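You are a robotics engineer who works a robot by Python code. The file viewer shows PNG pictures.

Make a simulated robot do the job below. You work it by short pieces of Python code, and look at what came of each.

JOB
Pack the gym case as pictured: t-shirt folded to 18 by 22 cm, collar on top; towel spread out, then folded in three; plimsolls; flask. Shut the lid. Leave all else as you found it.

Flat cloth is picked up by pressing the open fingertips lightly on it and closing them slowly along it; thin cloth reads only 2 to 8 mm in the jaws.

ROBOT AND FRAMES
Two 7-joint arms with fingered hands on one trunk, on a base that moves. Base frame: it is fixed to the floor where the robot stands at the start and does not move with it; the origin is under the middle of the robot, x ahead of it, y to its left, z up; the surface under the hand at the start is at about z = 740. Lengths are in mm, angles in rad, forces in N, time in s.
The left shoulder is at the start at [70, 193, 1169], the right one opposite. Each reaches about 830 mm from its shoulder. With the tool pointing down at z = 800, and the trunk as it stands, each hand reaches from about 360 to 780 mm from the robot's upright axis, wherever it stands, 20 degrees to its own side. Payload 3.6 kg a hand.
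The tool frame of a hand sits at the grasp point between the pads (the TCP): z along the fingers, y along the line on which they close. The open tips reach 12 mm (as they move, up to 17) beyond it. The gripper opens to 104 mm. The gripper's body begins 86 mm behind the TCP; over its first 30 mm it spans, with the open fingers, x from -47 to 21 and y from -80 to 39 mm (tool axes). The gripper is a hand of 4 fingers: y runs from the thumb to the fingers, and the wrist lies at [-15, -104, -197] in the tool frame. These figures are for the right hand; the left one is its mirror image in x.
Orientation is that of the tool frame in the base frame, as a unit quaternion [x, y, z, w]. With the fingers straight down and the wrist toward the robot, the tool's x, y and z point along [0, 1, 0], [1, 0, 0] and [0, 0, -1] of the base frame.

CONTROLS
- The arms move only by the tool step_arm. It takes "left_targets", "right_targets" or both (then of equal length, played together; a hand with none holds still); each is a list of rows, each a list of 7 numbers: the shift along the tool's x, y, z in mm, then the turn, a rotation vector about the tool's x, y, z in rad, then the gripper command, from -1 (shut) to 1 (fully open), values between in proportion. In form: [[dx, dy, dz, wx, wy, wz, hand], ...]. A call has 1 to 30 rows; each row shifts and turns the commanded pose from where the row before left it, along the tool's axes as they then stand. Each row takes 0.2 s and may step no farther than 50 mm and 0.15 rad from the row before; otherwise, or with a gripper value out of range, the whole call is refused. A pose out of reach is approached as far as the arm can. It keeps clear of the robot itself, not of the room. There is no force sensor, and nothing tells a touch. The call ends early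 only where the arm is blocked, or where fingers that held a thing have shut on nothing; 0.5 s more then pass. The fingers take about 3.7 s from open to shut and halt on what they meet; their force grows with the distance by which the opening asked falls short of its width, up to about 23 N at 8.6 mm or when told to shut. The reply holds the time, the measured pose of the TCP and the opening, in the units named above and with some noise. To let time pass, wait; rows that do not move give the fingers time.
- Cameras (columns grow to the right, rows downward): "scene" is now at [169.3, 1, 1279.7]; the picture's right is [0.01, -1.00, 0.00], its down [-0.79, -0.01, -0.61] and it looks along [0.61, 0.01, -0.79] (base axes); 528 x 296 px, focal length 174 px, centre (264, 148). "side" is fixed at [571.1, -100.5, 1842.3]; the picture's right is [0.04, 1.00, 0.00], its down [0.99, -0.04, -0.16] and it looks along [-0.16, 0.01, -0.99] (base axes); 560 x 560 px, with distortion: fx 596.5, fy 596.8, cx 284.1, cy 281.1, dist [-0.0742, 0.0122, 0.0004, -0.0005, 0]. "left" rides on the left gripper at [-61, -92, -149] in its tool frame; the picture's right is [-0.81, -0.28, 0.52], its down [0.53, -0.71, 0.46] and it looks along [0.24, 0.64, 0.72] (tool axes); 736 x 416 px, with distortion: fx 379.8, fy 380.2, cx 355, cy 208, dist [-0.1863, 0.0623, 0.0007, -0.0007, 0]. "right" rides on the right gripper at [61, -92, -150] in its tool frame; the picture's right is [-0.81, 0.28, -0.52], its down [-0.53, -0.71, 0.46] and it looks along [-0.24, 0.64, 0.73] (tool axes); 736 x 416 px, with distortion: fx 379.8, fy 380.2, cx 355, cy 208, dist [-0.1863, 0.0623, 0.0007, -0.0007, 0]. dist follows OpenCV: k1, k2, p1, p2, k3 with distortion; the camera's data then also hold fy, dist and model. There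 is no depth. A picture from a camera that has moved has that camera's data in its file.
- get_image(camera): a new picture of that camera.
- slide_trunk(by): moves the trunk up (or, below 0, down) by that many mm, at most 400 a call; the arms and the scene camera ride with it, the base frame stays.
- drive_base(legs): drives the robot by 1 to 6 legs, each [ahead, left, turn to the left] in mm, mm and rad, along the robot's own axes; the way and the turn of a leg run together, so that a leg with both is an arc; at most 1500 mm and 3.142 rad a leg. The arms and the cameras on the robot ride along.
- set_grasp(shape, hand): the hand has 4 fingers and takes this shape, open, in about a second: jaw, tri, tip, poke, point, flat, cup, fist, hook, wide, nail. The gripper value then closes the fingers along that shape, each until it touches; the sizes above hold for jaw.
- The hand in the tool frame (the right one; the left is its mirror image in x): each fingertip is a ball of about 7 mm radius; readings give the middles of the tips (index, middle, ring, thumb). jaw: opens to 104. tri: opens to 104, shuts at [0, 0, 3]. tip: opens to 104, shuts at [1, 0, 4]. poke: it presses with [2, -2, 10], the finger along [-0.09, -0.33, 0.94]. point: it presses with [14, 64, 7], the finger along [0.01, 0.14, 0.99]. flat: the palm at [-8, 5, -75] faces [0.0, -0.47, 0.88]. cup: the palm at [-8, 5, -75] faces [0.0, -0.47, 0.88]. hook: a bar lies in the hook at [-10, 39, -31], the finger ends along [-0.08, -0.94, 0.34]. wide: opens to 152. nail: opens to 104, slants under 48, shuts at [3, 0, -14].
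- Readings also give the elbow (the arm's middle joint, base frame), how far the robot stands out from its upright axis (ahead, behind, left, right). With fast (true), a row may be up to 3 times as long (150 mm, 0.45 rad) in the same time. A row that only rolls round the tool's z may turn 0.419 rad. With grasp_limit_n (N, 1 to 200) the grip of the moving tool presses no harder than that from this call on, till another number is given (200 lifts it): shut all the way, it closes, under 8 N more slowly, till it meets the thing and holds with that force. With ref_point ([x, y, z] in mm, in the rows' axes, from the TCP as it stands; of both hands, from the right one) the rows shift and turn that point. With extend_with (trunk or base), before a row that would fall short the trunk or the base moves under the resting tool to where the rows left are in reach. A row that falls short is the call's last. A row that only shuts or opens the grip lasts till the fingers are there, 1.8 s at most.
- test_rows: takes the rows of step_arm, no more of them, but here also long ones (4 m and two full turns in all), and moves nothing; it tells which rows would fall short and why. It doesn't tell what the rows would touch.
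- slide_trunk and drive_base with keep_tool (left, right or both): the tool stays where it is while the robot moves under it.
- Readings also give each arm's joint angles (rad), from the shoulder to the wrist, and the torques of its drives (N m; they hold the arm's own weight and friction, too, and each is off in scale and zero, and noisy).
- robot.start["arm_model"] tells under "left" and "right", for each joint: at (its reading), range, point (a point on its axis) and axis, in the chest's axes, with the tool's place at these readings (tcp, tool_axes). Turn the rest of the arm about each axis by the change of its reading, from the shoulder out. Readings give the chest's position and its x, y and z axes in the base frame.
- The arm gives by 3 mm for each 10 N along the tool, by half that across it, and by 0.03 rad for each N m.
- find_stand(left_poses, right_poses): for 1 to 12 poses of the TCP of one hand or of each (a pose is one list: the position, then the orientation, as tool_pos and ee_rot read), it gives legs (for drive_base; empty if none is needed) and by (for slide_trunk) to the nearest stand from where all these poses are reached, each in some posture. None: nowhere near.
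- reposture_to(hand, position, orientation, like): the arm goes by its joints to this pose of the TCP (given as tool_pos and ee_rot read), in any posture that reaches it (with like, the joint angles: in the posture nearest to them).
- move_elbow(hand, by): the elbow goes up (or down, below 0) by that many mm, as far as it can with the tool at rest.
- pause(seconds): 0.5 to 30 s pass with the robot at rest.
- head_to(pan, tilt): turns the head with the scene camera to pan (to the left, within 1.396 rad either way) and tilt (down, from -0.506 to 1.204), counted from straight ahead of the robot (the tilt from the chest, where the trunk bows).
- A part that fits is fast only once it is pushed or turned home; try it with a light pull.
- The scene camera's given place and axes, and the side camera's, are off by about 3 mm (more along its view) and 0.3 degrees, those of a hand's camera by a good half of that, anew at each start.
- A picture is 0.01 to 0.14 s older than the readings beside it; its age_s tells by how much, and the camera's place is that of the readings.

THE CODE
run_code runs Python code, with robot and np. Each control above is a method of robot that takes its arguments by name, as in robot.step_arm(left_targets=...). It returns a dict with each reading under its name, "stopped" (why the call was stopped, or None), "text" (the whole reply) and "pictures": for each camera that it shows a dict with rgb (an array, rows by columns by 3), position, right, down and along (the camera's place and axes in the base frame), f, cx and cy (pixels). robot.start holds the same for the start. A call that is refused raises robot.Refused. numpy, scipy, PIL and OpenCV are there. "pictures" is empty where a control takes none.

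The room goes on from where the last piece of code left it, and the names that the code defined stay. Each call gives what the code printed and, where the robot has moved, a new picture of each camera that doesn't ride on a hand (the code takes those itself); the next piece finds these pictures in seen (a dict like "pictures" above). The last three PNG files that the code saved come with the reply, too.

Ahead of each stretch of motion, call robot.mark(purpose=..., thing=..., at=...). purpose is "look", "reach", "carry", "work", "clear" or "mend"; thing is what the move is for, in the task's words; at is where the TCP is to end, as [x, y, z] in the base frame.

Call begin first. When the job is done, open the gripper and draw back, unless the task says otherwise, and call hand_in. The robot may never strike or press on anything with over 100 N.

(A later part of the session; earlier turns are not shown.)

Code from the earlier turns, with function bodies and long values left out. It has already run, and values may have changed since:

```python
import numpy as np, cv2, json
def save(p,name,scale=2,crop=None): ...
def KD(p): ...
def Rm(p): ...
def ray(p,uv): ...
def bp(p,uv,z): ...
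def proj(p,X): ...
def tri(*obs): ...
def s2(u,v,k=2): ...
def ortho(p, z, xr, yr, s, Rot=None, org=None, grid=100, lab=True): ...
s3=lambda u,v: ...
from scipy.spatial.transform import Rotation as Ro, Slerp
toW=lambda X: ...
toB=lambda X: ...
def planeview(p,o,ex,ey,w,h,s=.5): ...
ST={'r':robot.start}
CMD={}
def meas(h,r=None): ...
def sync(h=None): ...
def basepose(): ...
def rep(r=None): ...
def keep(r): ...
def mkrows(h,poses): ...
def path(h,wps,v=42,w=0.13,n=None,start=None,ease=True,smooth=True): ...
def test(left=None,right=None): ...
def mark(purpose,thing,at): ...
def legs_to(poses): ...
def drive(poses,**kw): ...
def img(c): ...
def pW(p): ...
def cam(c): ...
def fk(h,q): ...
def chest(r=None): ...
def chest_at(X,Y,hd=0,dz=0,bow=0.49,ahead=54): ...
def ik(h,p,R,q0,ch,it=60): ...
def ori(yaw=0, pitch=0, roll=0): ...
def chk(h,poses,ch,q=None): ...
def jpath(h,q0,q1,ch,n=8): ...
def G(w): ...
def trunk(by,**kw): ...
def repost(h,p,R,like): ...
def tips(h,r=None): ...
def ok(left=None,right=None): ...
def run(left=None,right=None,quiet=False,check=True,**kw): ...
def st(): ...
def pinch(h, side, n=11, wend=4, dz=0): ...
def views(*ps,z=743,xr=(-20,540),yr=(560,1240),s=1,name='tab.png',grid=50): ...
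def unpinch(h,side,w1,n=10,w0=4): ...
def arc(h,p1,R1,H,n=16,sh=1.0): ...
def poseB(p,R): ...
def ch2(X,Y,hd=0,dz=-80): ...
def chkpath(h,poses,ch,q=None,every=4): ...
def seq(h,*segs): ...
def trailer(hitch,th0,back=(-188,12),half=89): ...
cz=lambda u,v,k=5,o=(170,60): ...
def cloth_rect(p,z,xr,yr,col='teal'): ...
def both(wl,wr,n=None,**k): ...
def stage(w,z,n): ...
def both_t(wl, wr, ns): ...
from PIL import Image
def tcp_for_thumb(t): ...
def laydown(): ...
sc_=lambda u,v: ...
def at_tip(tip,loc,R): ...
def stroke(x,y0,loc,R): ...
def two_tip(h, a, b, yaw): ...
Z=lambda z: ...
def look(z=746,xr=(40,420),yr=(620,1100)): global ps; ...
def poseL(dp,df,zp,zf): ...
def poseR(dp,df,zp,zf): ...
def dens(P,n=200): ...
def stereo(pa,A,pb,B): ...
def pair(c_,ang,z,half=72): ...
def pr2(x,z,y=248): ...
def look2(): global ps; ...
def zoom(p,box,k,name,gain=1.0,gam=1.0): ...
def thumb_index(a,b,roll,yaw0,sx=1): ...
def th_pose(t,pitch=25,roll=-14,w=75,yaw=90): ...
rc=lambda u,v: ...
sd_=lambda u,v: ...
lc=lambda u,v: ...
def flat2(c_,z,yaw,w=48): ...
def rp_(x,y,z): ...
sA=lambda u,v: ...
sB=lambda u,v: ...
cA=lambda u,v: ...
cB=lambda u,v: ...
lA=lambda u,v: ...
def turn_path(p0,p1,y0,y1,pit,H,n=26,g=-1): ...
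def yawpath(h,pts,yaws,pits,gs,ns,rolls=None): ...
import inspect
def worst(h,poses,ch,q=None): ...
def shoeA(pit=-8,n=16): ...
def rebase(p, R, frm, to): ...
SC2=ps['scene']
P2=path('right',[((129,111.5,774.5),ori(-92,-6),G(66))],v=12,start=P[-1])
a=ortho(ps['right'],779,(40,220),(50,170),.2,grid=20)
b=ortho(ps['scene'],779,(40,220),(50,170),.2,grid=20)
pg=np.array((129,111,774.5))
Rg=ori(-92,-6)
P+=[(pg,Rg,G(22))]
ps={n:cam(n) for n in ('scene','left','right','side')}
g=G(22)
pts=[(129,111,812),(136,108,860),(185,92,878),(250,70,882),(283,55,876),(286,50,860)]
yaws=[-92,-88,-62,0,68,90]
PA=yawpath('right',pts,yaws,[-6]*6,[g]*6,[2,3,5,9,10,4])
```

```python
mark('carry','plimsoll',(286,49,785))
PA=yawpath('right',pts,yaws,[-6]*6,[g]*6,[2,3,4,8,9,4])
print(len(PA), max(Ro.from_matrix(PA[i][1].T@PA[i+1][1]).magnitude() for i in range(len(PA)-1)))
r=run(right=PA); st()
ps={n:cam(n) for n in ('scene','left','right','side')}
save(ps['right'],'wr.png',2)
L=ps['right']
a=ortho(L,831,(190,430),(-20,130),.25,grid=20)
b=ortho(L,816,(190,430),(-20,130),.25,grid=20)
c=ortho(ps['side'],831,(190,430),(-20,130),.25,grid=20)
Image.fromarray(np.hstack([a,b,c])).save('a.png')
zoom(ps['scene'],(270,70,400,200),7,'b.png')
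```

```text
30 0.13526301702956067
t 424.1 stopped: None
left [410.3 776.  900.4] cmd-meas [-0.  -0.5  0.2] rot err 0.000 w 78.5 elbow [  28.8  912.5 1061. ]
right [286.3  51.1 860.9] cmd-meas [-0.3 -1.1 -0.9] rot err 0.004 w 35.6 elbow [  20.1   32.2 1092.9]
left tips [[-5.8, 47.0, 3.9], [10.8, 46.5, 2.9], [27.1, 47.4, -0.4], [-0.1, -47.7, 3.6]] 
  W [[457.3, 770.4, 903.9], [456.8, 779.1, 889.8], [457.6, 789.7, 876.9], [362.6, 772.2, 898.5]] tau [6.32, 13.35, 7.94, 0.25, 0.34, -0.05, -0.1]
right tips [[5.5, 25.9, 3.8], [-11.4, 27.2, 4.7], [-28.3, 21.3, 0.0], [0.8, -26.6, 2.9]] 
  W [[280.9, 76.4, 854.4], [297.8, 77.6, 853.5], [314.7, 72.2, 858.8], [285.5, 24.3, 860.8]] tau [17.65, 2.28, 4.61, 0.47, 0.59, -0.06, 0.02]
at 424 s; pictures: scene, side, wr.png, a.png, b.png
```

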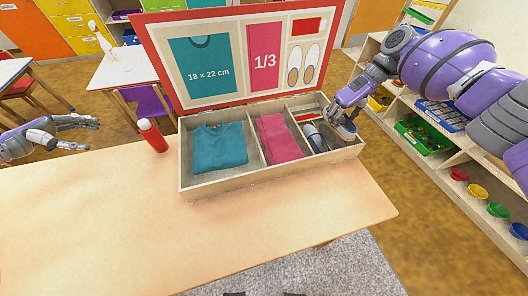

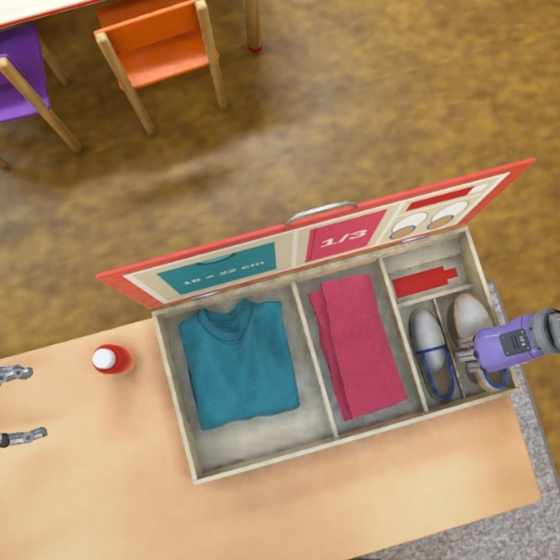

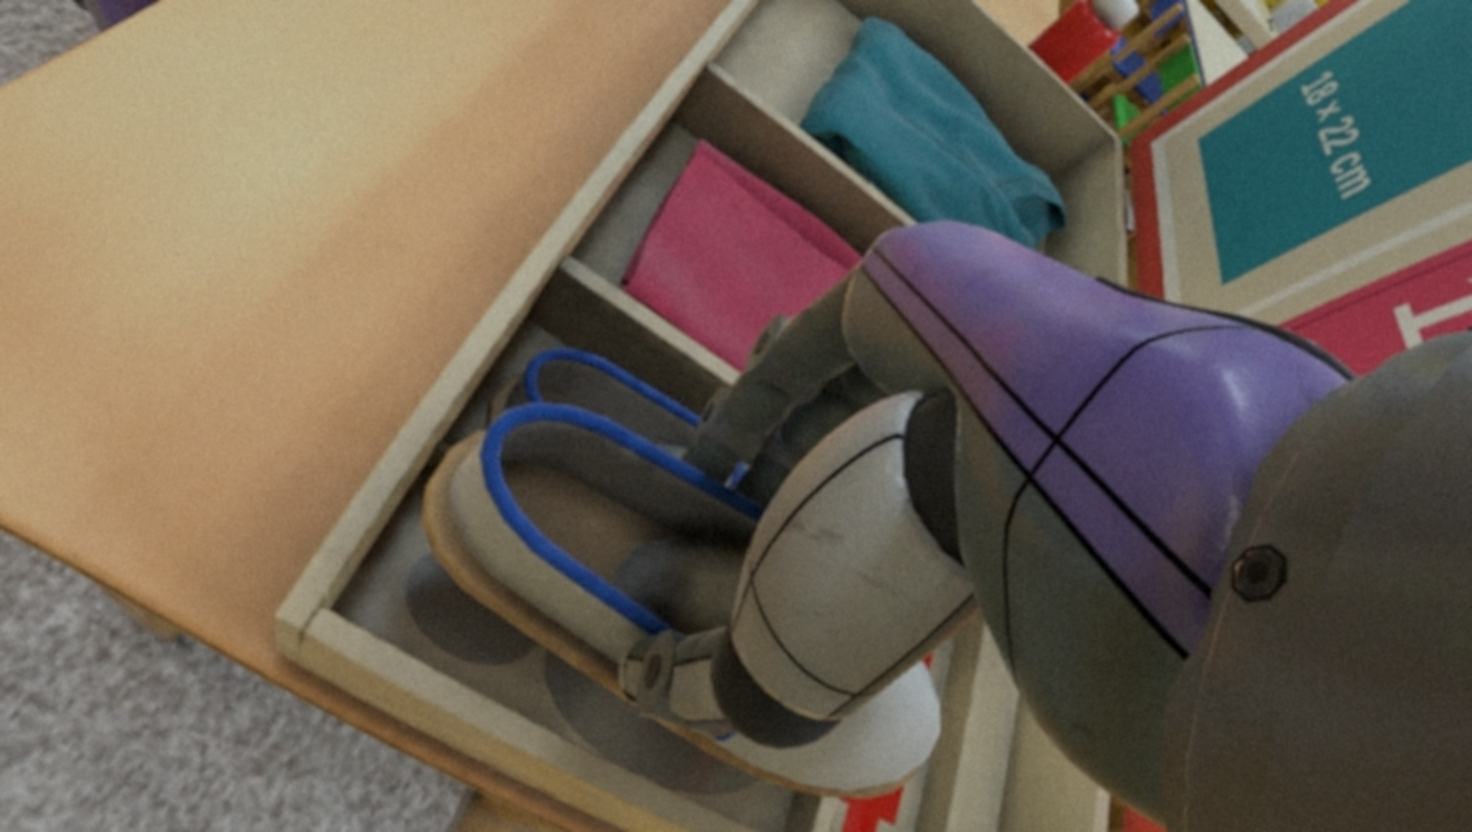

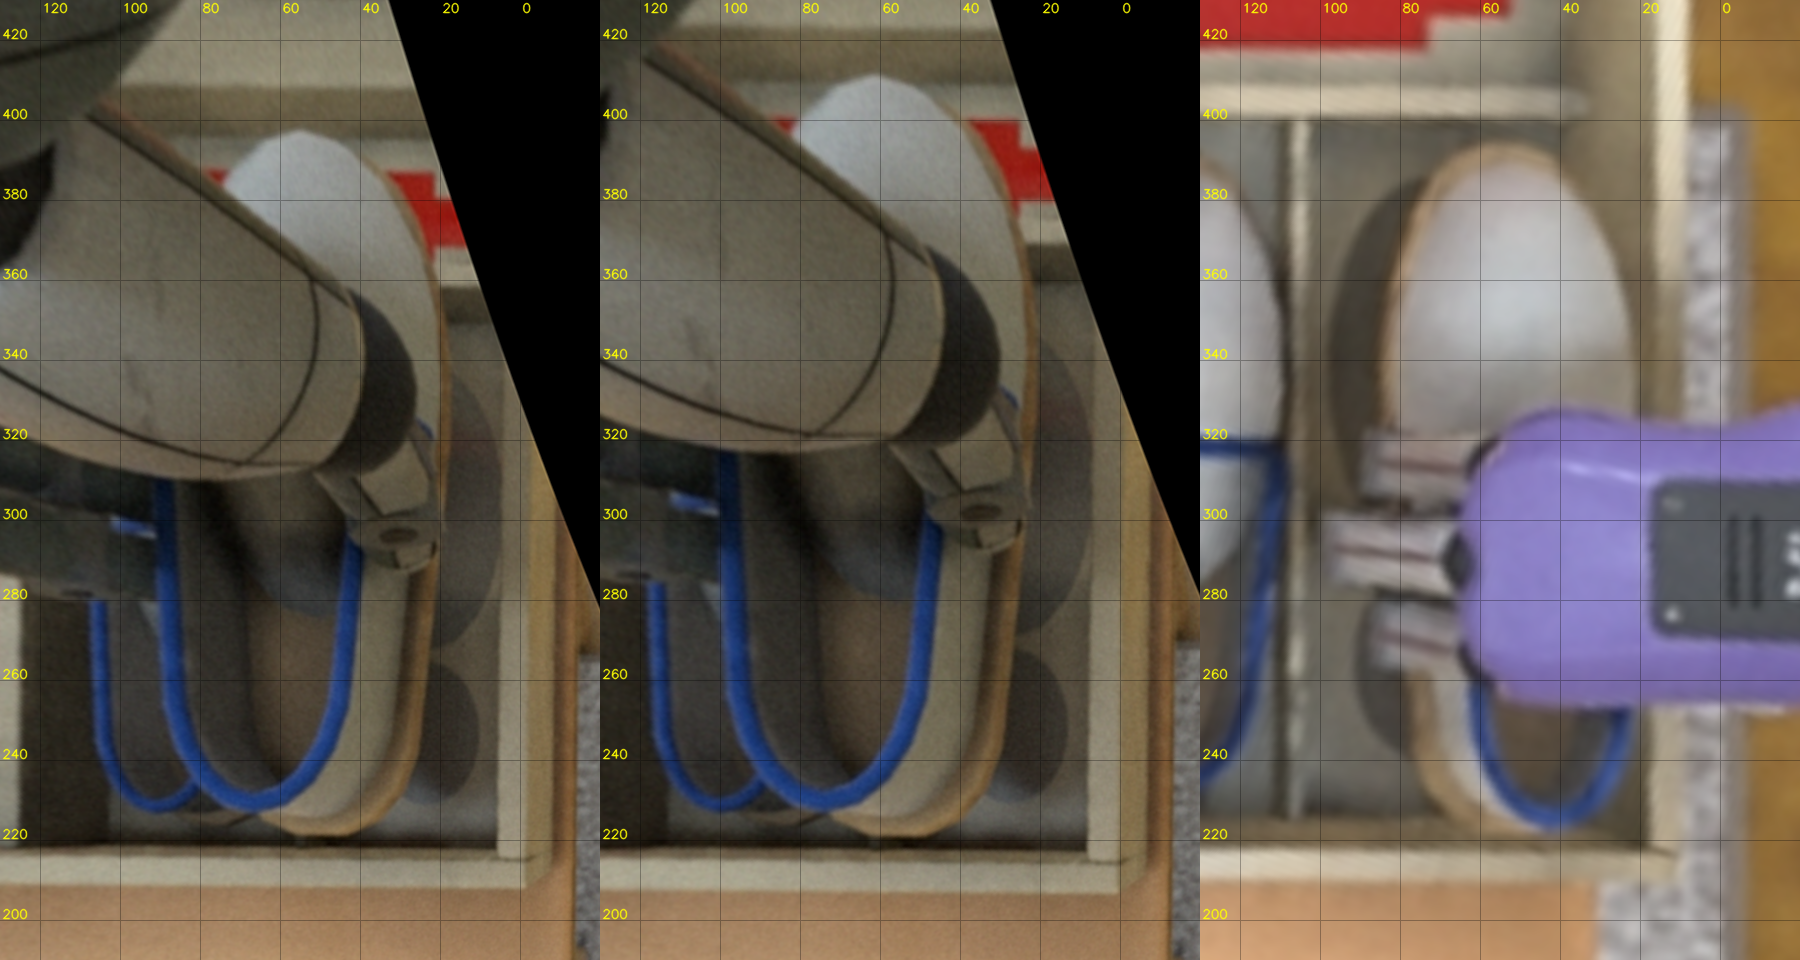

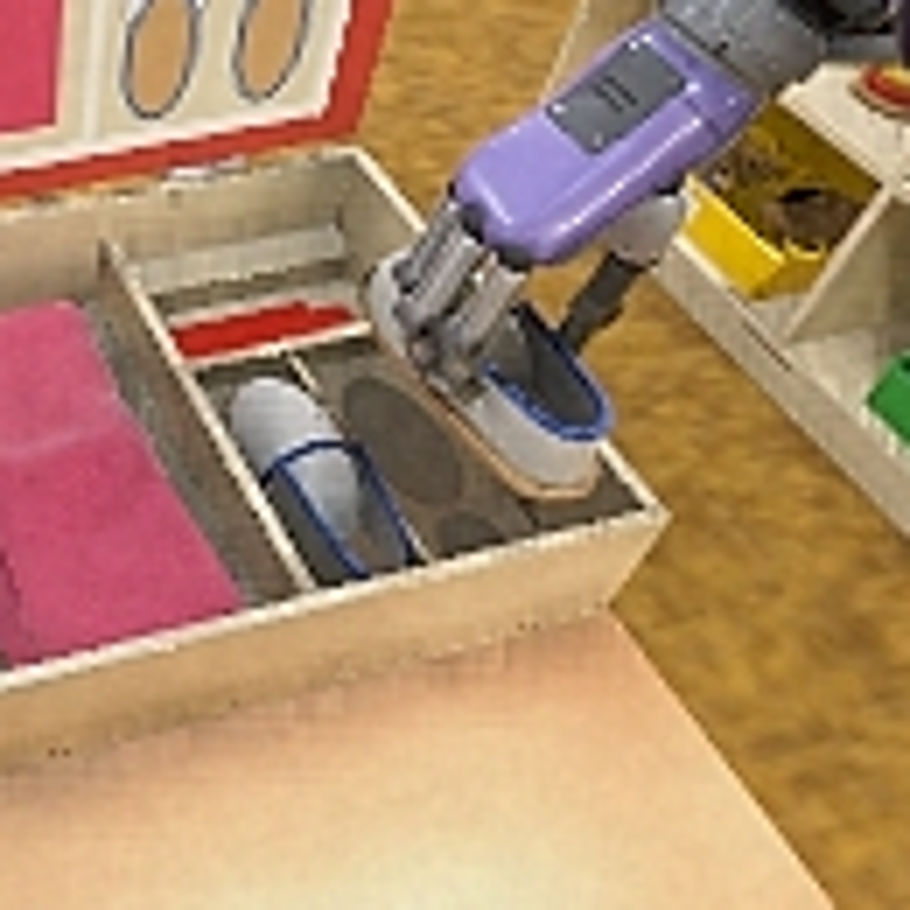

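```python
Rp=ori(90,-6)
P=path('right',[((289,49.5,838),Rp,g),((289,49,798),Rp,g)],v=16)
P+=path('right',[((289,49,784.6),Rp,g)],n=3,start=P[-1])
r=run(right=P); st()
ps={n:cam(n) for n in ('scene','left','right','side')}
save(ps['right'],'wr.png',2)
zoom(ps['scene'],(270,70,400,200),7,'b.png')
zoom(ps['side'],(360,220,560,440),5,'a.png')
```

```text
t 425.9 stopped: None
left [409.5 776.6 900.7] cmd-meas [ 0.8 -1.1 -0.1] rot err 0.000 w 78.5 elbow [  28.8  912.5 1062. ]
right [290.1  51.4 790.6] cmd-meas [-1.1 -2.4 -6. ] rot err 0.010 w 35.3 elbow [  38.5   61.7 1063. ]
left tips [[-5.8, 47.0, 3.9], [10.8, 46.5, 2.9], [27.1, 47.4, -0.4], [-0.1, -47.7, 3.6]] 
  W [[456.6, 771.0, 904.2], [456.0, 779.7, 890.1], [456.9, 790.3, 877.2], [361.9, 772.8, 898.8]] tau [6.87, 13.09, 7.09, -0.15, 0.28, -0.05, 0.0]
right tips [[5.5, 25.9, 3.8], [-11.4, 27.2, 4.7], [-28.3, 21.3, 0.0], [0.8, -26.6, 2.9]] 
  W [[284.7, 76.8, 784.2], [301.6, 78.0, 783.3], [318.4, 72.6, 788.7], [289.3, 24.6, 790.4]] tau [12.47, 2.28, 1.71, -0.12, -0.64, 0.45, -0.07]
at 426 s; pictures: scene, side, wr.png, b.png, a.png
```

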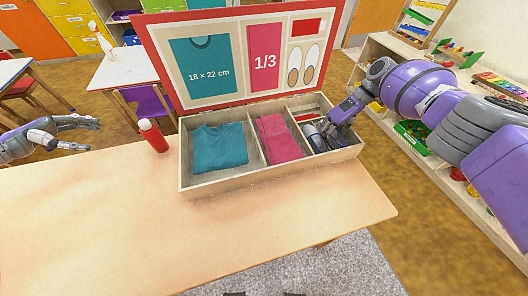

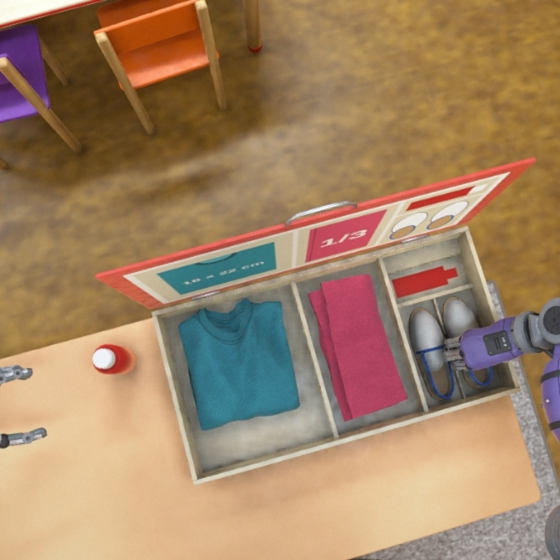

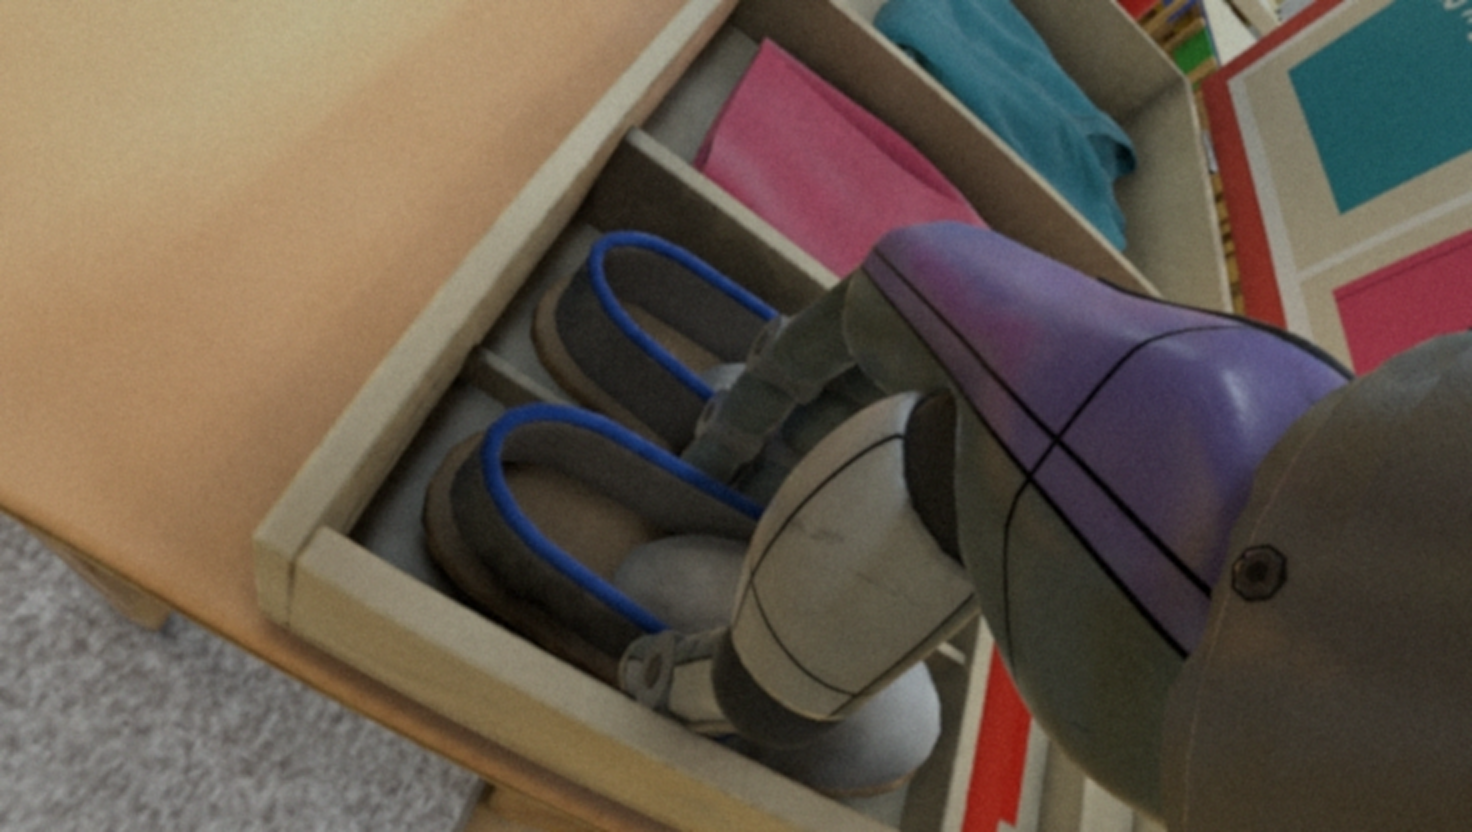

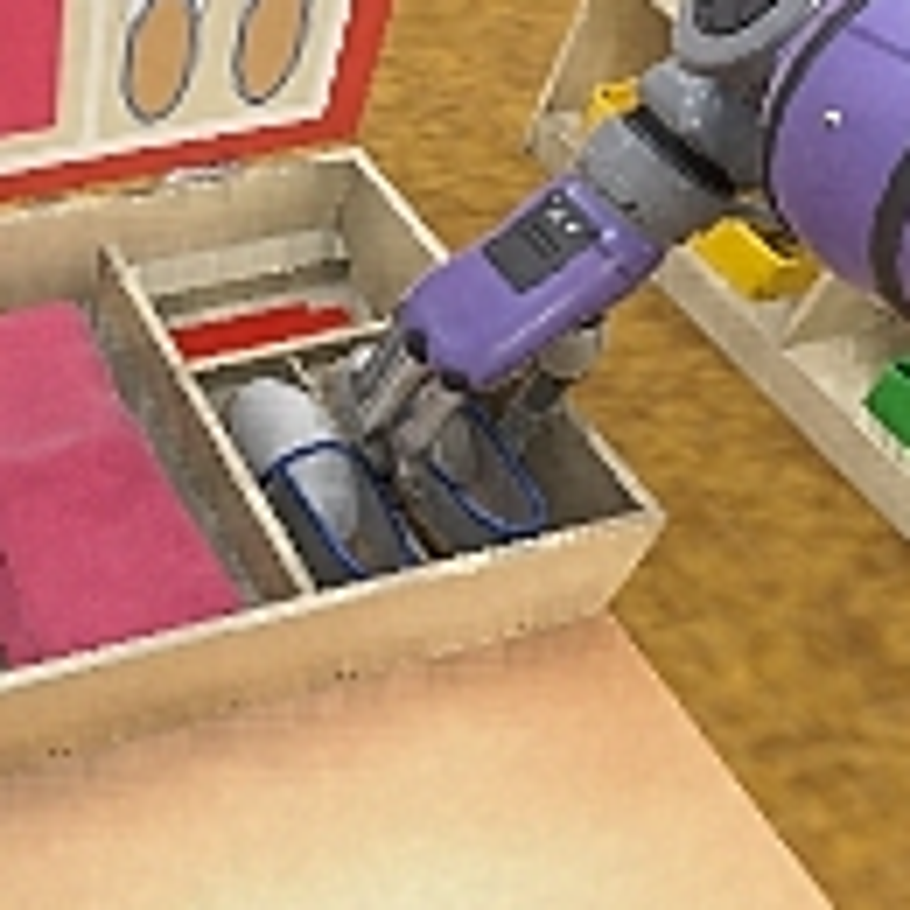

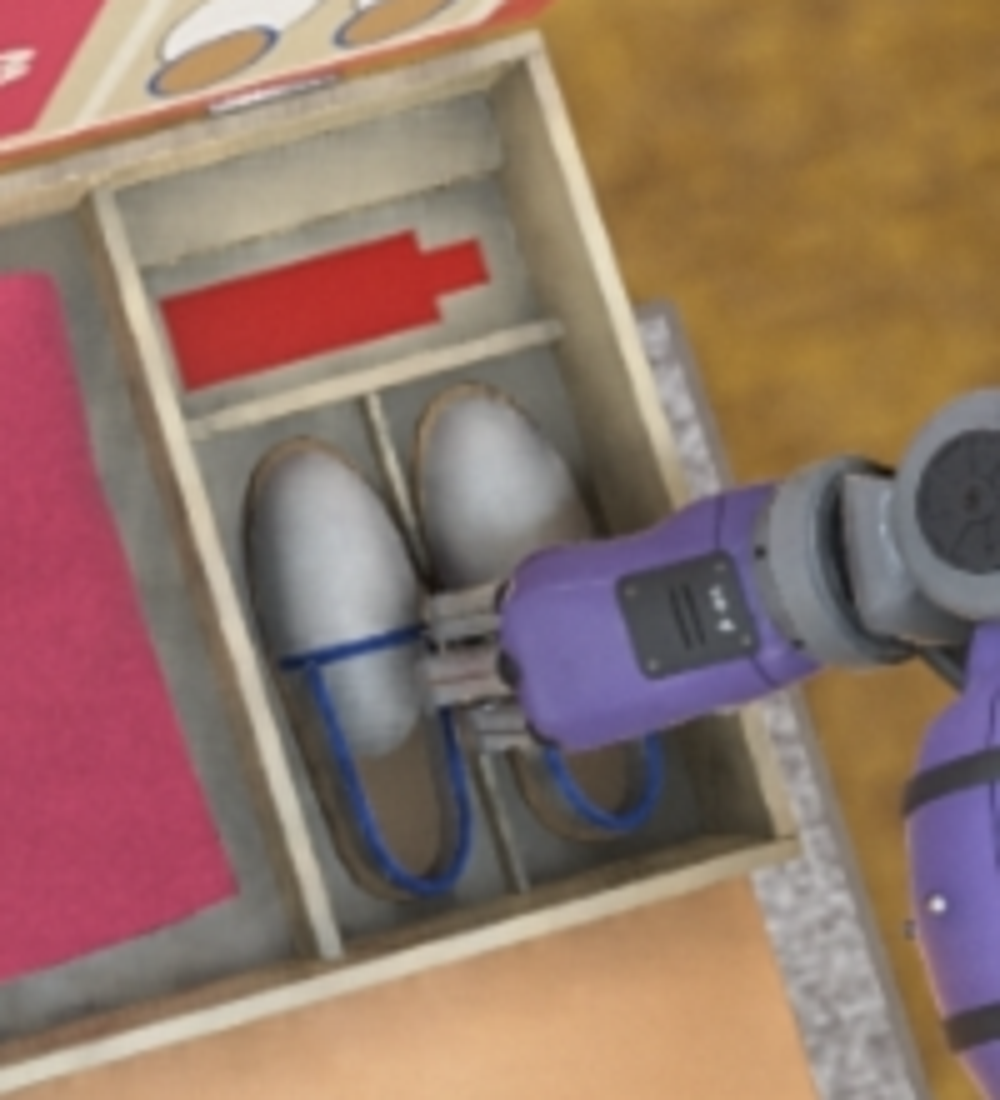

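```python
Rp2=ori(90,-11)
P=[(np.array((289,50,788.5)),ori(90,-8),g),(np.array((289,51,788)),Rp2,g),(np.array((289,51,787)),Rp2,g)]
r=run(right=P); st()
ps={n:cam(n) for n in ('scene','left','right','side')}
save(ps['right'],'wr.png',2)
```

```text
t 426.6 stopped: None
left [410.4 775.8 900.3] cmd-meas [-0.1 -0.4  0.3] rot err 0.000 w 78.5 elbow [  28.8  912.5 1061. ]
right [289.3  51.1 788.3] cmd-meas [-0.3 -0.1 -1.3] rot err 0.008 w 35.3 elbow [  28.2   48.8 1065. ]
left tips [[-5.8, 47.0, 3.9], [10.8, 46.5, 2.9], [27.1, 47.4, -0.4], [-0.1, -47.7, 3.6]] 
  W [[457.4, 770.2, 903.8], [456.9, 778.9, 889.7], [457.7, 789.5, 876.8], [362.7, 772.0, 898.4]] tau [5.27, 13.24, 7.89, 0.46, 0.31, 0.0, -0.02]
right tips [[5.5, 25.2, 4.0], [-11.7, 26.3, 3.9], [-27.5, 19.9, -0.2], [-0.1, -28.1, 3.2]] 
  W [[283.9, 75.1, 779.7], [301.1, 76.2, 779.7], [316.9, 70.6, 784.9], [289.3, 22.9, 790.4]] tau [16.12, 1.26, 3.39, 1.51, 0.66, -0.13, 0.08]
at 427 s; pictures: scene, side, wr.png
```

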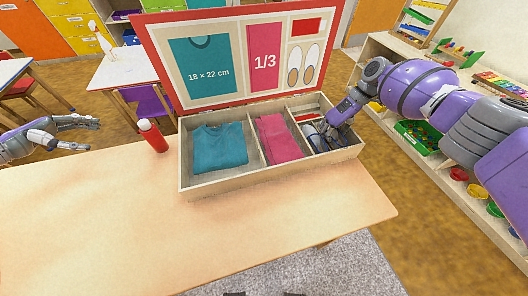

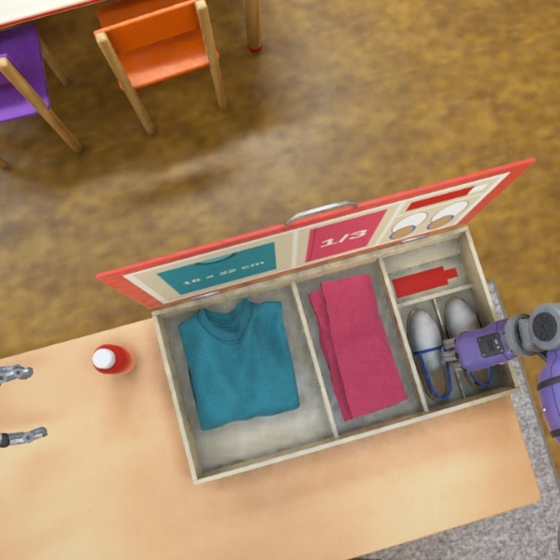

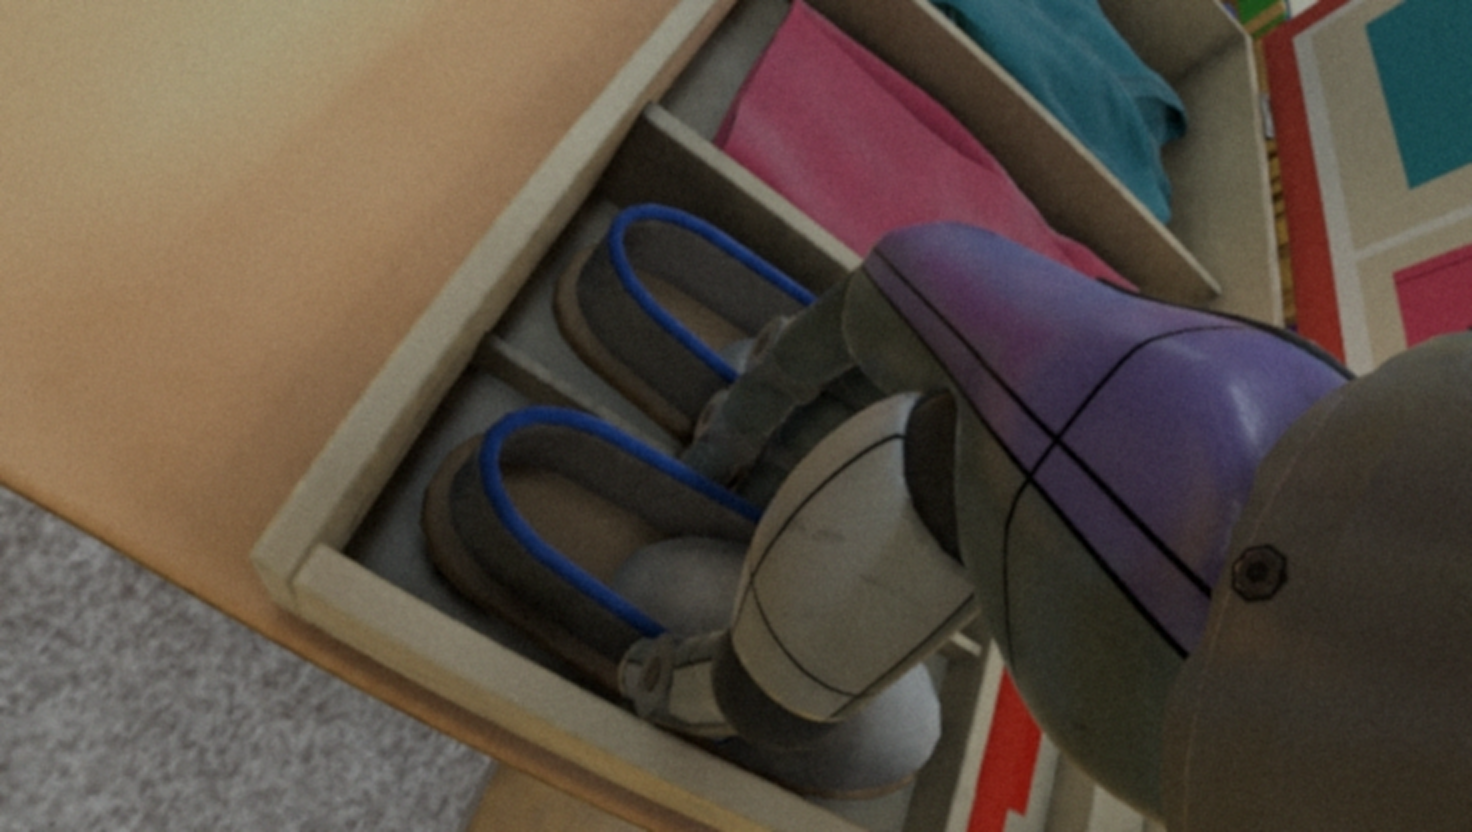

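```python
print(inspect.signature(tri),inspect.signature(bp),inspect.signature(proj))
print('shelf foot',bp(SC2,426,127,0), 'shelf foot2', bp(ps['scene'],480,205,0))
zoom(ps['side'],(70,320,160,400),10,'a.png'); zoom(ps['scene'],(120,105,190,165),12,'b.png'); zoom(ps['left'],(330,220,520,400),5,'c.png')
for X,Y,hd in [(-196,140,-10),(-196,100,0),(-196,180,-17),(-196,220,-17),(-196,160,0),(-196,100,-10)]:
    c=ch2(X,Y,hd,-25)
    print(X,Y,hd,[worst('left',[((440,85,880),ori(0,pt,rl)),((440,85,778),ori(0,pt,rl))],c)[:3] for rl,pt in((10,8),(15,8),(20,8),(10,15))])
```

```text
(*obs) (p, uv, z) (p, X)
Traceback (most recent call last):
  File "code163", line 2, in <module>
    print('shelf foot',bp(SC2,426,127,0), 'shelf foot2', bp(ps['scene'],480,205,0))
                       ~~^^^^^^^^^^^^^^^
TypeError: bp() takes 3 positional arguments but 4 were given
at 427 s; pictures: none, as the robot has not moved
```

```python
print('shelf foot',bp(SC2,(426,127),0), 'shelf foot2', bp(ps['scene'],(480,205),0))
zoom(ps['side'],(70,320,160,400),10,'a.png'); zoom(ps['scene'],(120,105,190,165),12,'b.png'); zoom(ps['left'],(330,220,520,400),5,'c.png')
for X,Y,hd in [(-196,140,-10),(-196,100,0),(-196,180,-17),(-196,220,-17),(-196,160,0),(-196,100,-10)]:
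    c=ch2(X,Y,hd,-25)
    print(X,Y,hd,[worst('left',[((440,85,880),ori(0,pt,rl)),((440,85,778),ori(0,pt,rl))],c)[:3] for rl,pt in((10,8),(15,8),(20,8),(10,15))])
```

```text
shelf foot [ 1499.1 -1113.5     0. ] shelf foot2 [  -60.  -1213.6     0. ]
-196 140 -10 [(0.38, (0, np.int64(6)), 0), (0.33, (0, np.int64(6)), 0), (0.28, (0, np.int64(6)), 0), (0.38, (0, np.int64(6)), 0)]
-196 100 0 [(0.48, (0, np.int64(6)), 0), (0.43, (0, np.int64(6)), 0), (0.39, (0, np.int64(6)), 0), (0.48, (0, np.int64(6)), 0)]
-196 180 -17 [(0.32, (0, np.int64(6)), 0), (0.27, (0, np.int64(6)), 0), (0.23, (0, np.int64(6)), 0), (0.33, (0, np.int64(6)), 0)]
-196 220 -17 [(0.34, (0, np.int64(6)), 0), (0.3, (0, np.int64(6)), 0), (0.26, (0, np.int64(6)), 0), (0.34, (0, np.int64(6)), 0)]
-196 160 0 [(0.34, (1, np.int64(2)), 0), (0.28, (1, np.int64(2)), 0), (0.21, (1, np.int64(2)), 0), (0.36, (1, np.int64(2)), 0)]
-196 100 -10 [(0.39, (0, np.int64(6)), 0), (0.33, (0, np.int64(6)), 0), (0.28, (0, np.int64(6)), 0), (0.39, (0, np.int64(6)), 0)]
at 427 s; pictures: a.png, b.png, c.png
```

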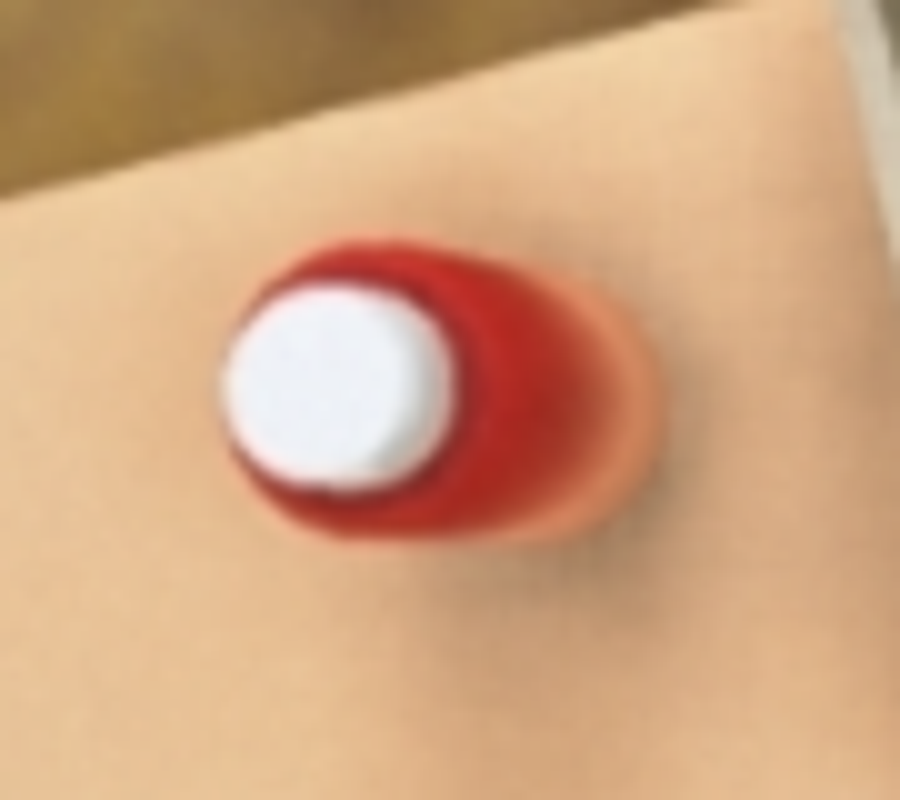

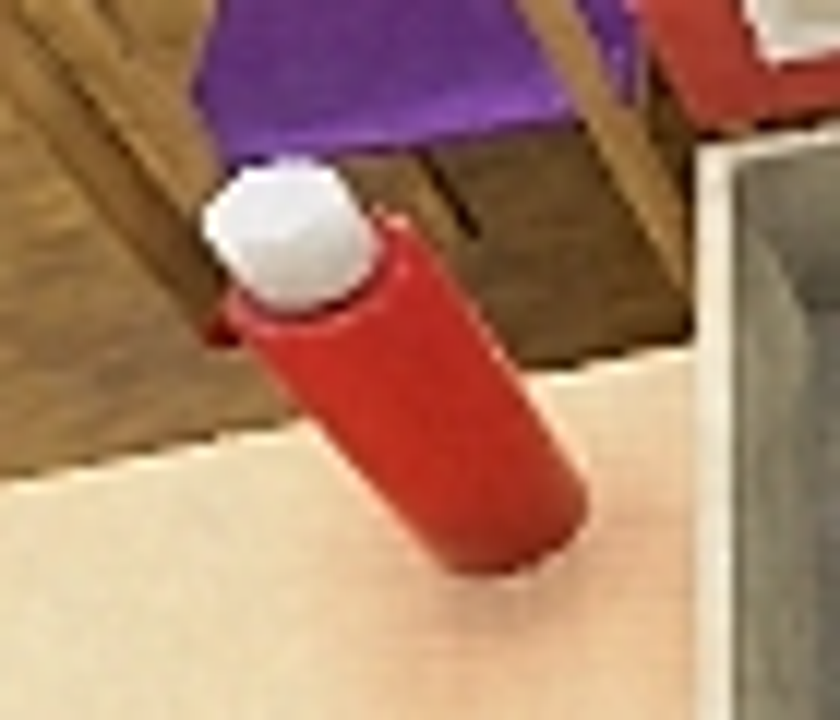

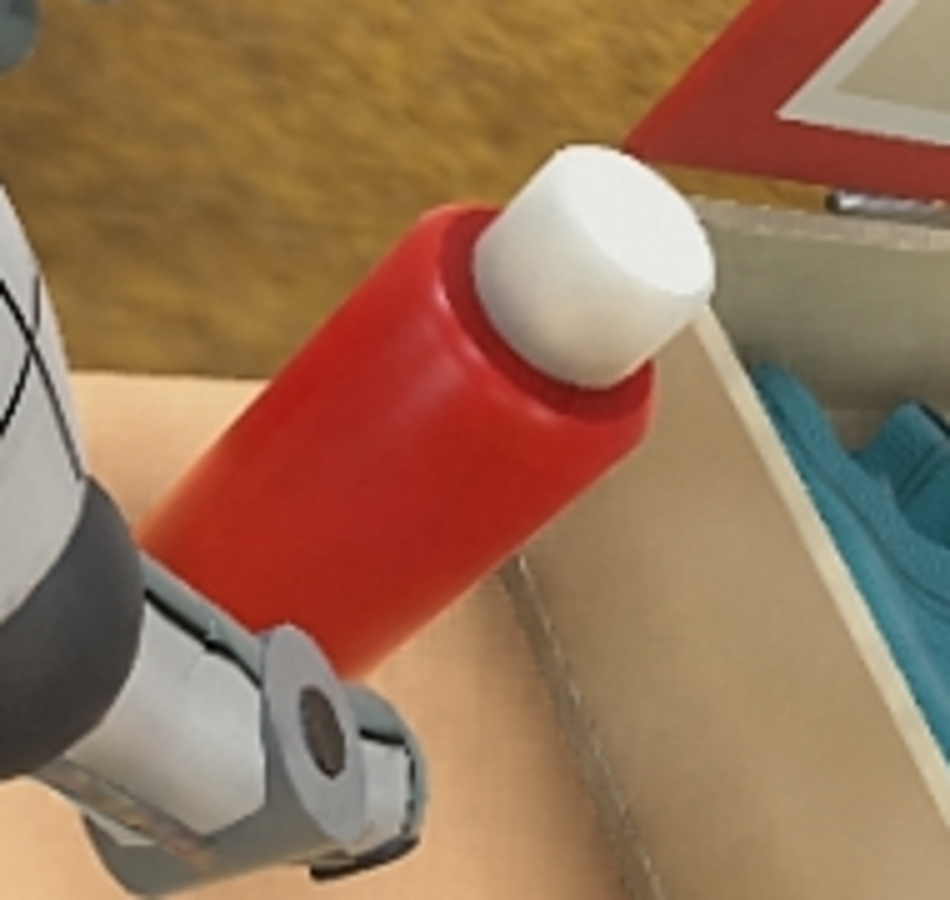

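```python
def zz(u,v,k,o): return (u/k+o[0]-.5,v/k+o[1]-.5)
oS=(70,320);oC=(120,105);oL=(330,220)
print(tri((ps['side'],zz(320,385,10,oS)),(ps['left'],zz(637,220,5,oL)),(ps['scene'],zz(272,200,12,oC))))
print(tri((ps['side'],zz(320,385,10,oS)),(ps['left'],zz(637,220,5,oL))))
print('foot side',bp(ps['side'],zz(535,405,10,oS),742),'scene',bp(ps['scene'],zz(510,512,12,oC),741))
def over(p,box,k,name,c,r,zs):
    x0,y0,x1,y1=box
    im=cv2.resize(p['rgb'][y0:y1,x0:x1],None,fx=k,fy=k,interpolation=cv2.INTER_CUBIC).copy()
    for z,rr in zs:
        pts=np.array([proj(p,np.array([c[0]+rr*np.cos(t),c[1]+rr*np.sin(t),z])) for t in np.linspace(0,6.283,40)]).reshape(-1,2)
        cv2.polylines(im,[((pts+.5-[x0,y0])*k).astype(np.int32)],True,(0,255,0),1)
    Image.fromarray(im).save(name)
import cv2
c=(446,661); zs=[(741,23.5),(850,23.5),(875,15)]
over(ps['side'],(70,320,160,400),10,'a.png',c,0,zs); over(ps['scene'],(120,105,190,165),12,'b.png',c,0,zs); over(ps['left'],(330,220,520,400),5,'c.png',c,0,zs)
```

```text
(array([451.1, 662.1, 878.4]), [array([ 1.2, -0.3]), array([-0.1, -2.2]), array([-0.6,  0.5])])
(array([450.1, 663.6, 878.5]), [array([0.5, 0.6]), array([-0.9, -1.4])])
foot side [452.  665.6 742. ] scene [459. 663. 741.]
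at 427 s; pictures: a.png, b.png, c.png
```

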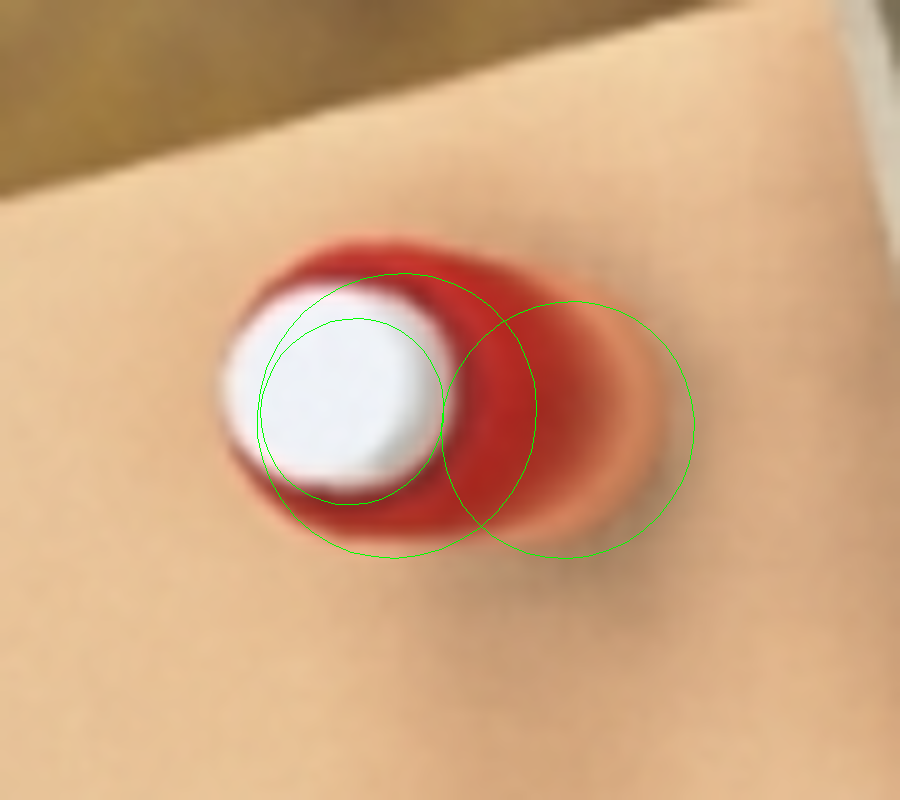

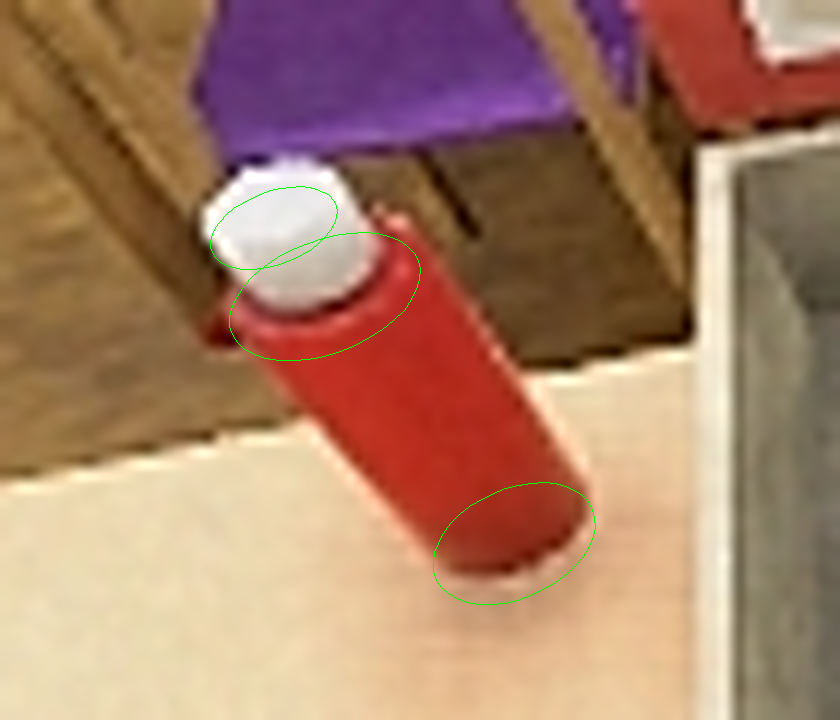

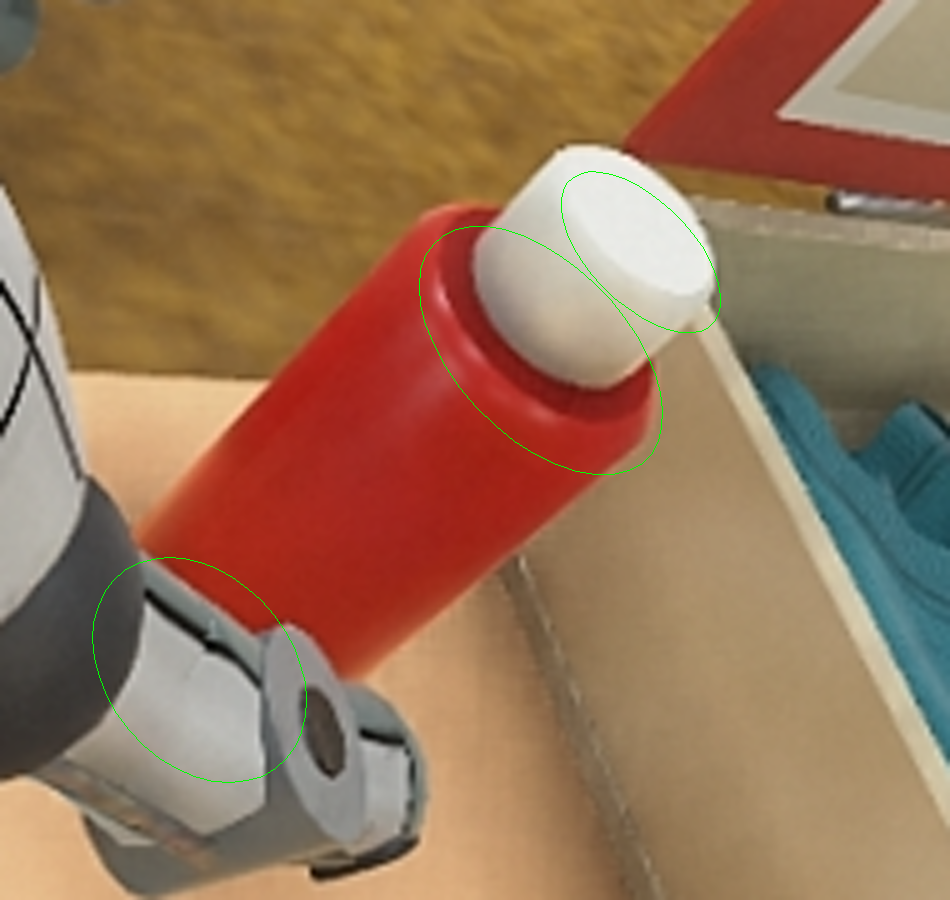

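```python
def lidpath(p0,p1,Y=288,yaw=0,n=10,Rb=330):
    out=[]
    for u in np.linspace(0,1,n):
        th=np.radians(92*(1-u)); out.append(((513-Rb*np.cos(th)+5*np.sin(th),Y,818+Rb*np.sin(th)+5*np.cos(th)),ori(yaw,p0+(p1-p0)*u)))
    return out
for S in [(-196,140,-10),(-196,110,0),(-196,200,-17),(-196,240,-17)]:
  for dz in (-25,60):
    c=ch2(*S,dz)
    print(S,dz,'L',[worst('left',lidpath(a,b_),c)[:3] for a,b_ in((25,40),(40,45))],'R',[worst('right',lidpath(a,b_,275,8),c)[:3] for a,b_ in((25,40),(40,45))])
```

```text
(-196, 140, -10) -25 L [(0.0, (4, np.int64(4)), 322), (0.0, (4, np.int64(4)), 287)] R [(0.0, (0, np.int64(2)), 81), (0.08, (0, np.int64(2)), 0)]
(-196, 140, -10) 60 L [(0.0, (4, np.int64(4)), 124), (0.0, (4, np.int64(4)), 114)] R [(0.0, (0, np.int64(2)), 89), (0.08, (0, np.int64(2)), 0)]
(-196, 110, 0) -25 L [(0.0, (5, np.int64(4)), 209), (0.0, (4, np.int64(4)), 208)] R [(0.0, (7, np.int64(6)), 30), (0.06, (5, np.int64(6)), 0)]
(-196, 110, 0) 60 L [(0.0, (5, np.int64(4)), 67), (0.0, (5, np.int64(4)), 49)] R [(0.14, (0, np.int64(2)), 0), (0.25, (0, np.int64(2)), 0)]
(-196, 200, -17) -25 L [(0.0, (4, np.int64(4)), 248), (0.0, (3, np.int64(4)), 240)] R [(0.0, (0, np.int64(2)), 98), (0.09, (0, np.int64(2)), 0)]
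(-196, 200, -17) 60 L [(0.0, (4, np.int64(4)), 133), (0.0, (3, np.int64(4)), 125)] R [(0.0, (0, np.int64(2)), 73), (0.09, (0, np.int64(2)), 0)]
(-196, 240, -17) -25 L [(0.0, (4, np.int64(4)), 151), (0.0, (4, np.int64(4)), 182)] R [(0.05, (0, np.int64(2)), 0), (0.2, (6, np.int64(4)), 0)]
(-196, 240, -17) 60 L [(0.0, (4, np.int64(4)), 86), (0.0, (4, np.int64(4)), 82)] R [(0.08, (0, np.int64(2)), 0), (0.21, (0, np.int64(2)), 0)]
at 427 s; pictures: none, as the robot has not moved
```

```python
p0=CMD['right'][0].copy()
mark('clear','plimsoll',(215,70,945))
rel=[(p0+[0,0,.5],Rp2,G(30)),(p0+[0,0,.5],Rp2,G(36)),(p0+[0,1,1],Rp2,G(41)),(p0+[0,2.5,1.5],Rp2,G(46)),(p0+[0,3,2],Rp2,G(47))]
sv=list(CMD['right']); CMD['right']=list(rel[-1])
Rf=ori(0,0,-75); pf=np.array((450,664.5,815.))
pL,RL,gL=CMD['left']
wr=[((289,55,812),ori(90,-10),G(48)),((284,57,868),ori(86,-7),G(48)),((255,62,915),ori(55,8),G(48)),((215,70,945),ori(12,28),G(48))]
wl=[(pL,RL,gL),((418,770,890),ori(0,0,-64),gL),((436,750,858),ori(0,0,-70),gL),(pf-Rf[:,2]*55,Rf,gL)]
PP=both_t(wl,wr,[3,3,5,7]); CMD['right']=sv
chkpath('left',PP['left']+[(pf,Rf,gL)],chest(),q=ST['r']['left_joint angles'],every=6)
chkpath('right',PP['right'],chest(),q=ST['r']['right_joint angles'],every=6)
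r=run(right=rel,quiet=True); print(tips('right').round(1))
r=run(**PP)
ps={n:cam(n) for n in ('scene','left','right','side')}
zoom(ps['side'],(360,220,560,440),5,'a.png')
c=(450,662); zs=[(741,24),(852,24),(878,15)]
over(ps['left'],(200,100,560,416),3,'c.png',c,0,zs); over(ps['side'],(20,320,160,440),8,'b.png',c,0,zs)
```

```text
l 0 [410. 775. 901.] err 0 mg 0.73 j6 [0.58, 0.85, 0.53, 1.22, 1.78, -1.27, 0.02] elb [ 36. 849. 951.] wr [303. 955. 980.]
   l 6 [421. 767. 885.] err 0 mg 0.68 j6 [0.69, 0.79, 0.52, 1.1, 1.74, -1.33, -0.04] elb [ 55. 830. 942.] wr [317. 952. 954.]
   l 12 [441. 741. 848.] err 0 mg 0.65 j6 [0.85, 0.69, 0.5, 0.88, 1.7, -1.36, -0.17] elb [ 84. 797. 932.] wr [337. 933. 897.]
   l 18 [450. 664. 815.] err 0 mg 0.74 j6 [0.85, 0.5, 0.5, 0.95, 1.62, -1.27, -0.17] elb [ 82. 750. 901.] wr [346. 859. 851.]
left worst margin (np.float64(0.6449476278856667), 17, np.int64(6)) max err 0
   r 0 [289.  54. 794.] err 0 mg 0.49 j6 [1.72, 0.53, -1.21, 0.75, 1.69, -1.52, -1.74] elb [  25.   51. 1051.] wr [ 304.  -12. 1007.]
   r 6 [280.  58. 880.] err 0 mg 0.47 j6 [1.79, 0.71, -1.17, 1.01, 1.84, -1.54, -1.45] elb [  -9.   12. 1080.] wr [ 277.  -33. 1084.]
   r 12 [244.  64. 927.] err 0 mg 0.87 j4 [1.32, 1.09, -0.68, 1.64, 1.82, -1.07, -0.79] elb [-144.  -34. 1048.] wr [ 142.  -44. 1094.]
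   r 17 [215.  70. 945.] err 0 mg 0.38 j4 [0.78, 1.44, -0.44, 2.14, 1.1, -0.37, 0.29] elb [-244.  -45. 1099.] wr [  37.   17. 1070.]
right worst margin (np.float64(0.3755345221047368), 17, np.int64(4)) max err 0
[[283.7  84.7 779.9]
 [300.6  85.2 780. ]
 [317.7  79.8 785.2]
 [289.3  21.4 792.6]]
t 432.6 stopped: None
left [449.9 718.5 828.6] cmd-meas [ 0.1 -0.9  0.6] rot err 0.006 w 78.5 elbow [ 88.1 825.2 961. ]
right [214.6  71.6 946. ] cmd-meas [ 0.4 -1.6 -1. ] rot err 0.004 w 47.9 elbow [-238.9  -48.6 1128. ]
at 433 s; pictures: scene, side, a.png, c.png, b.png
```

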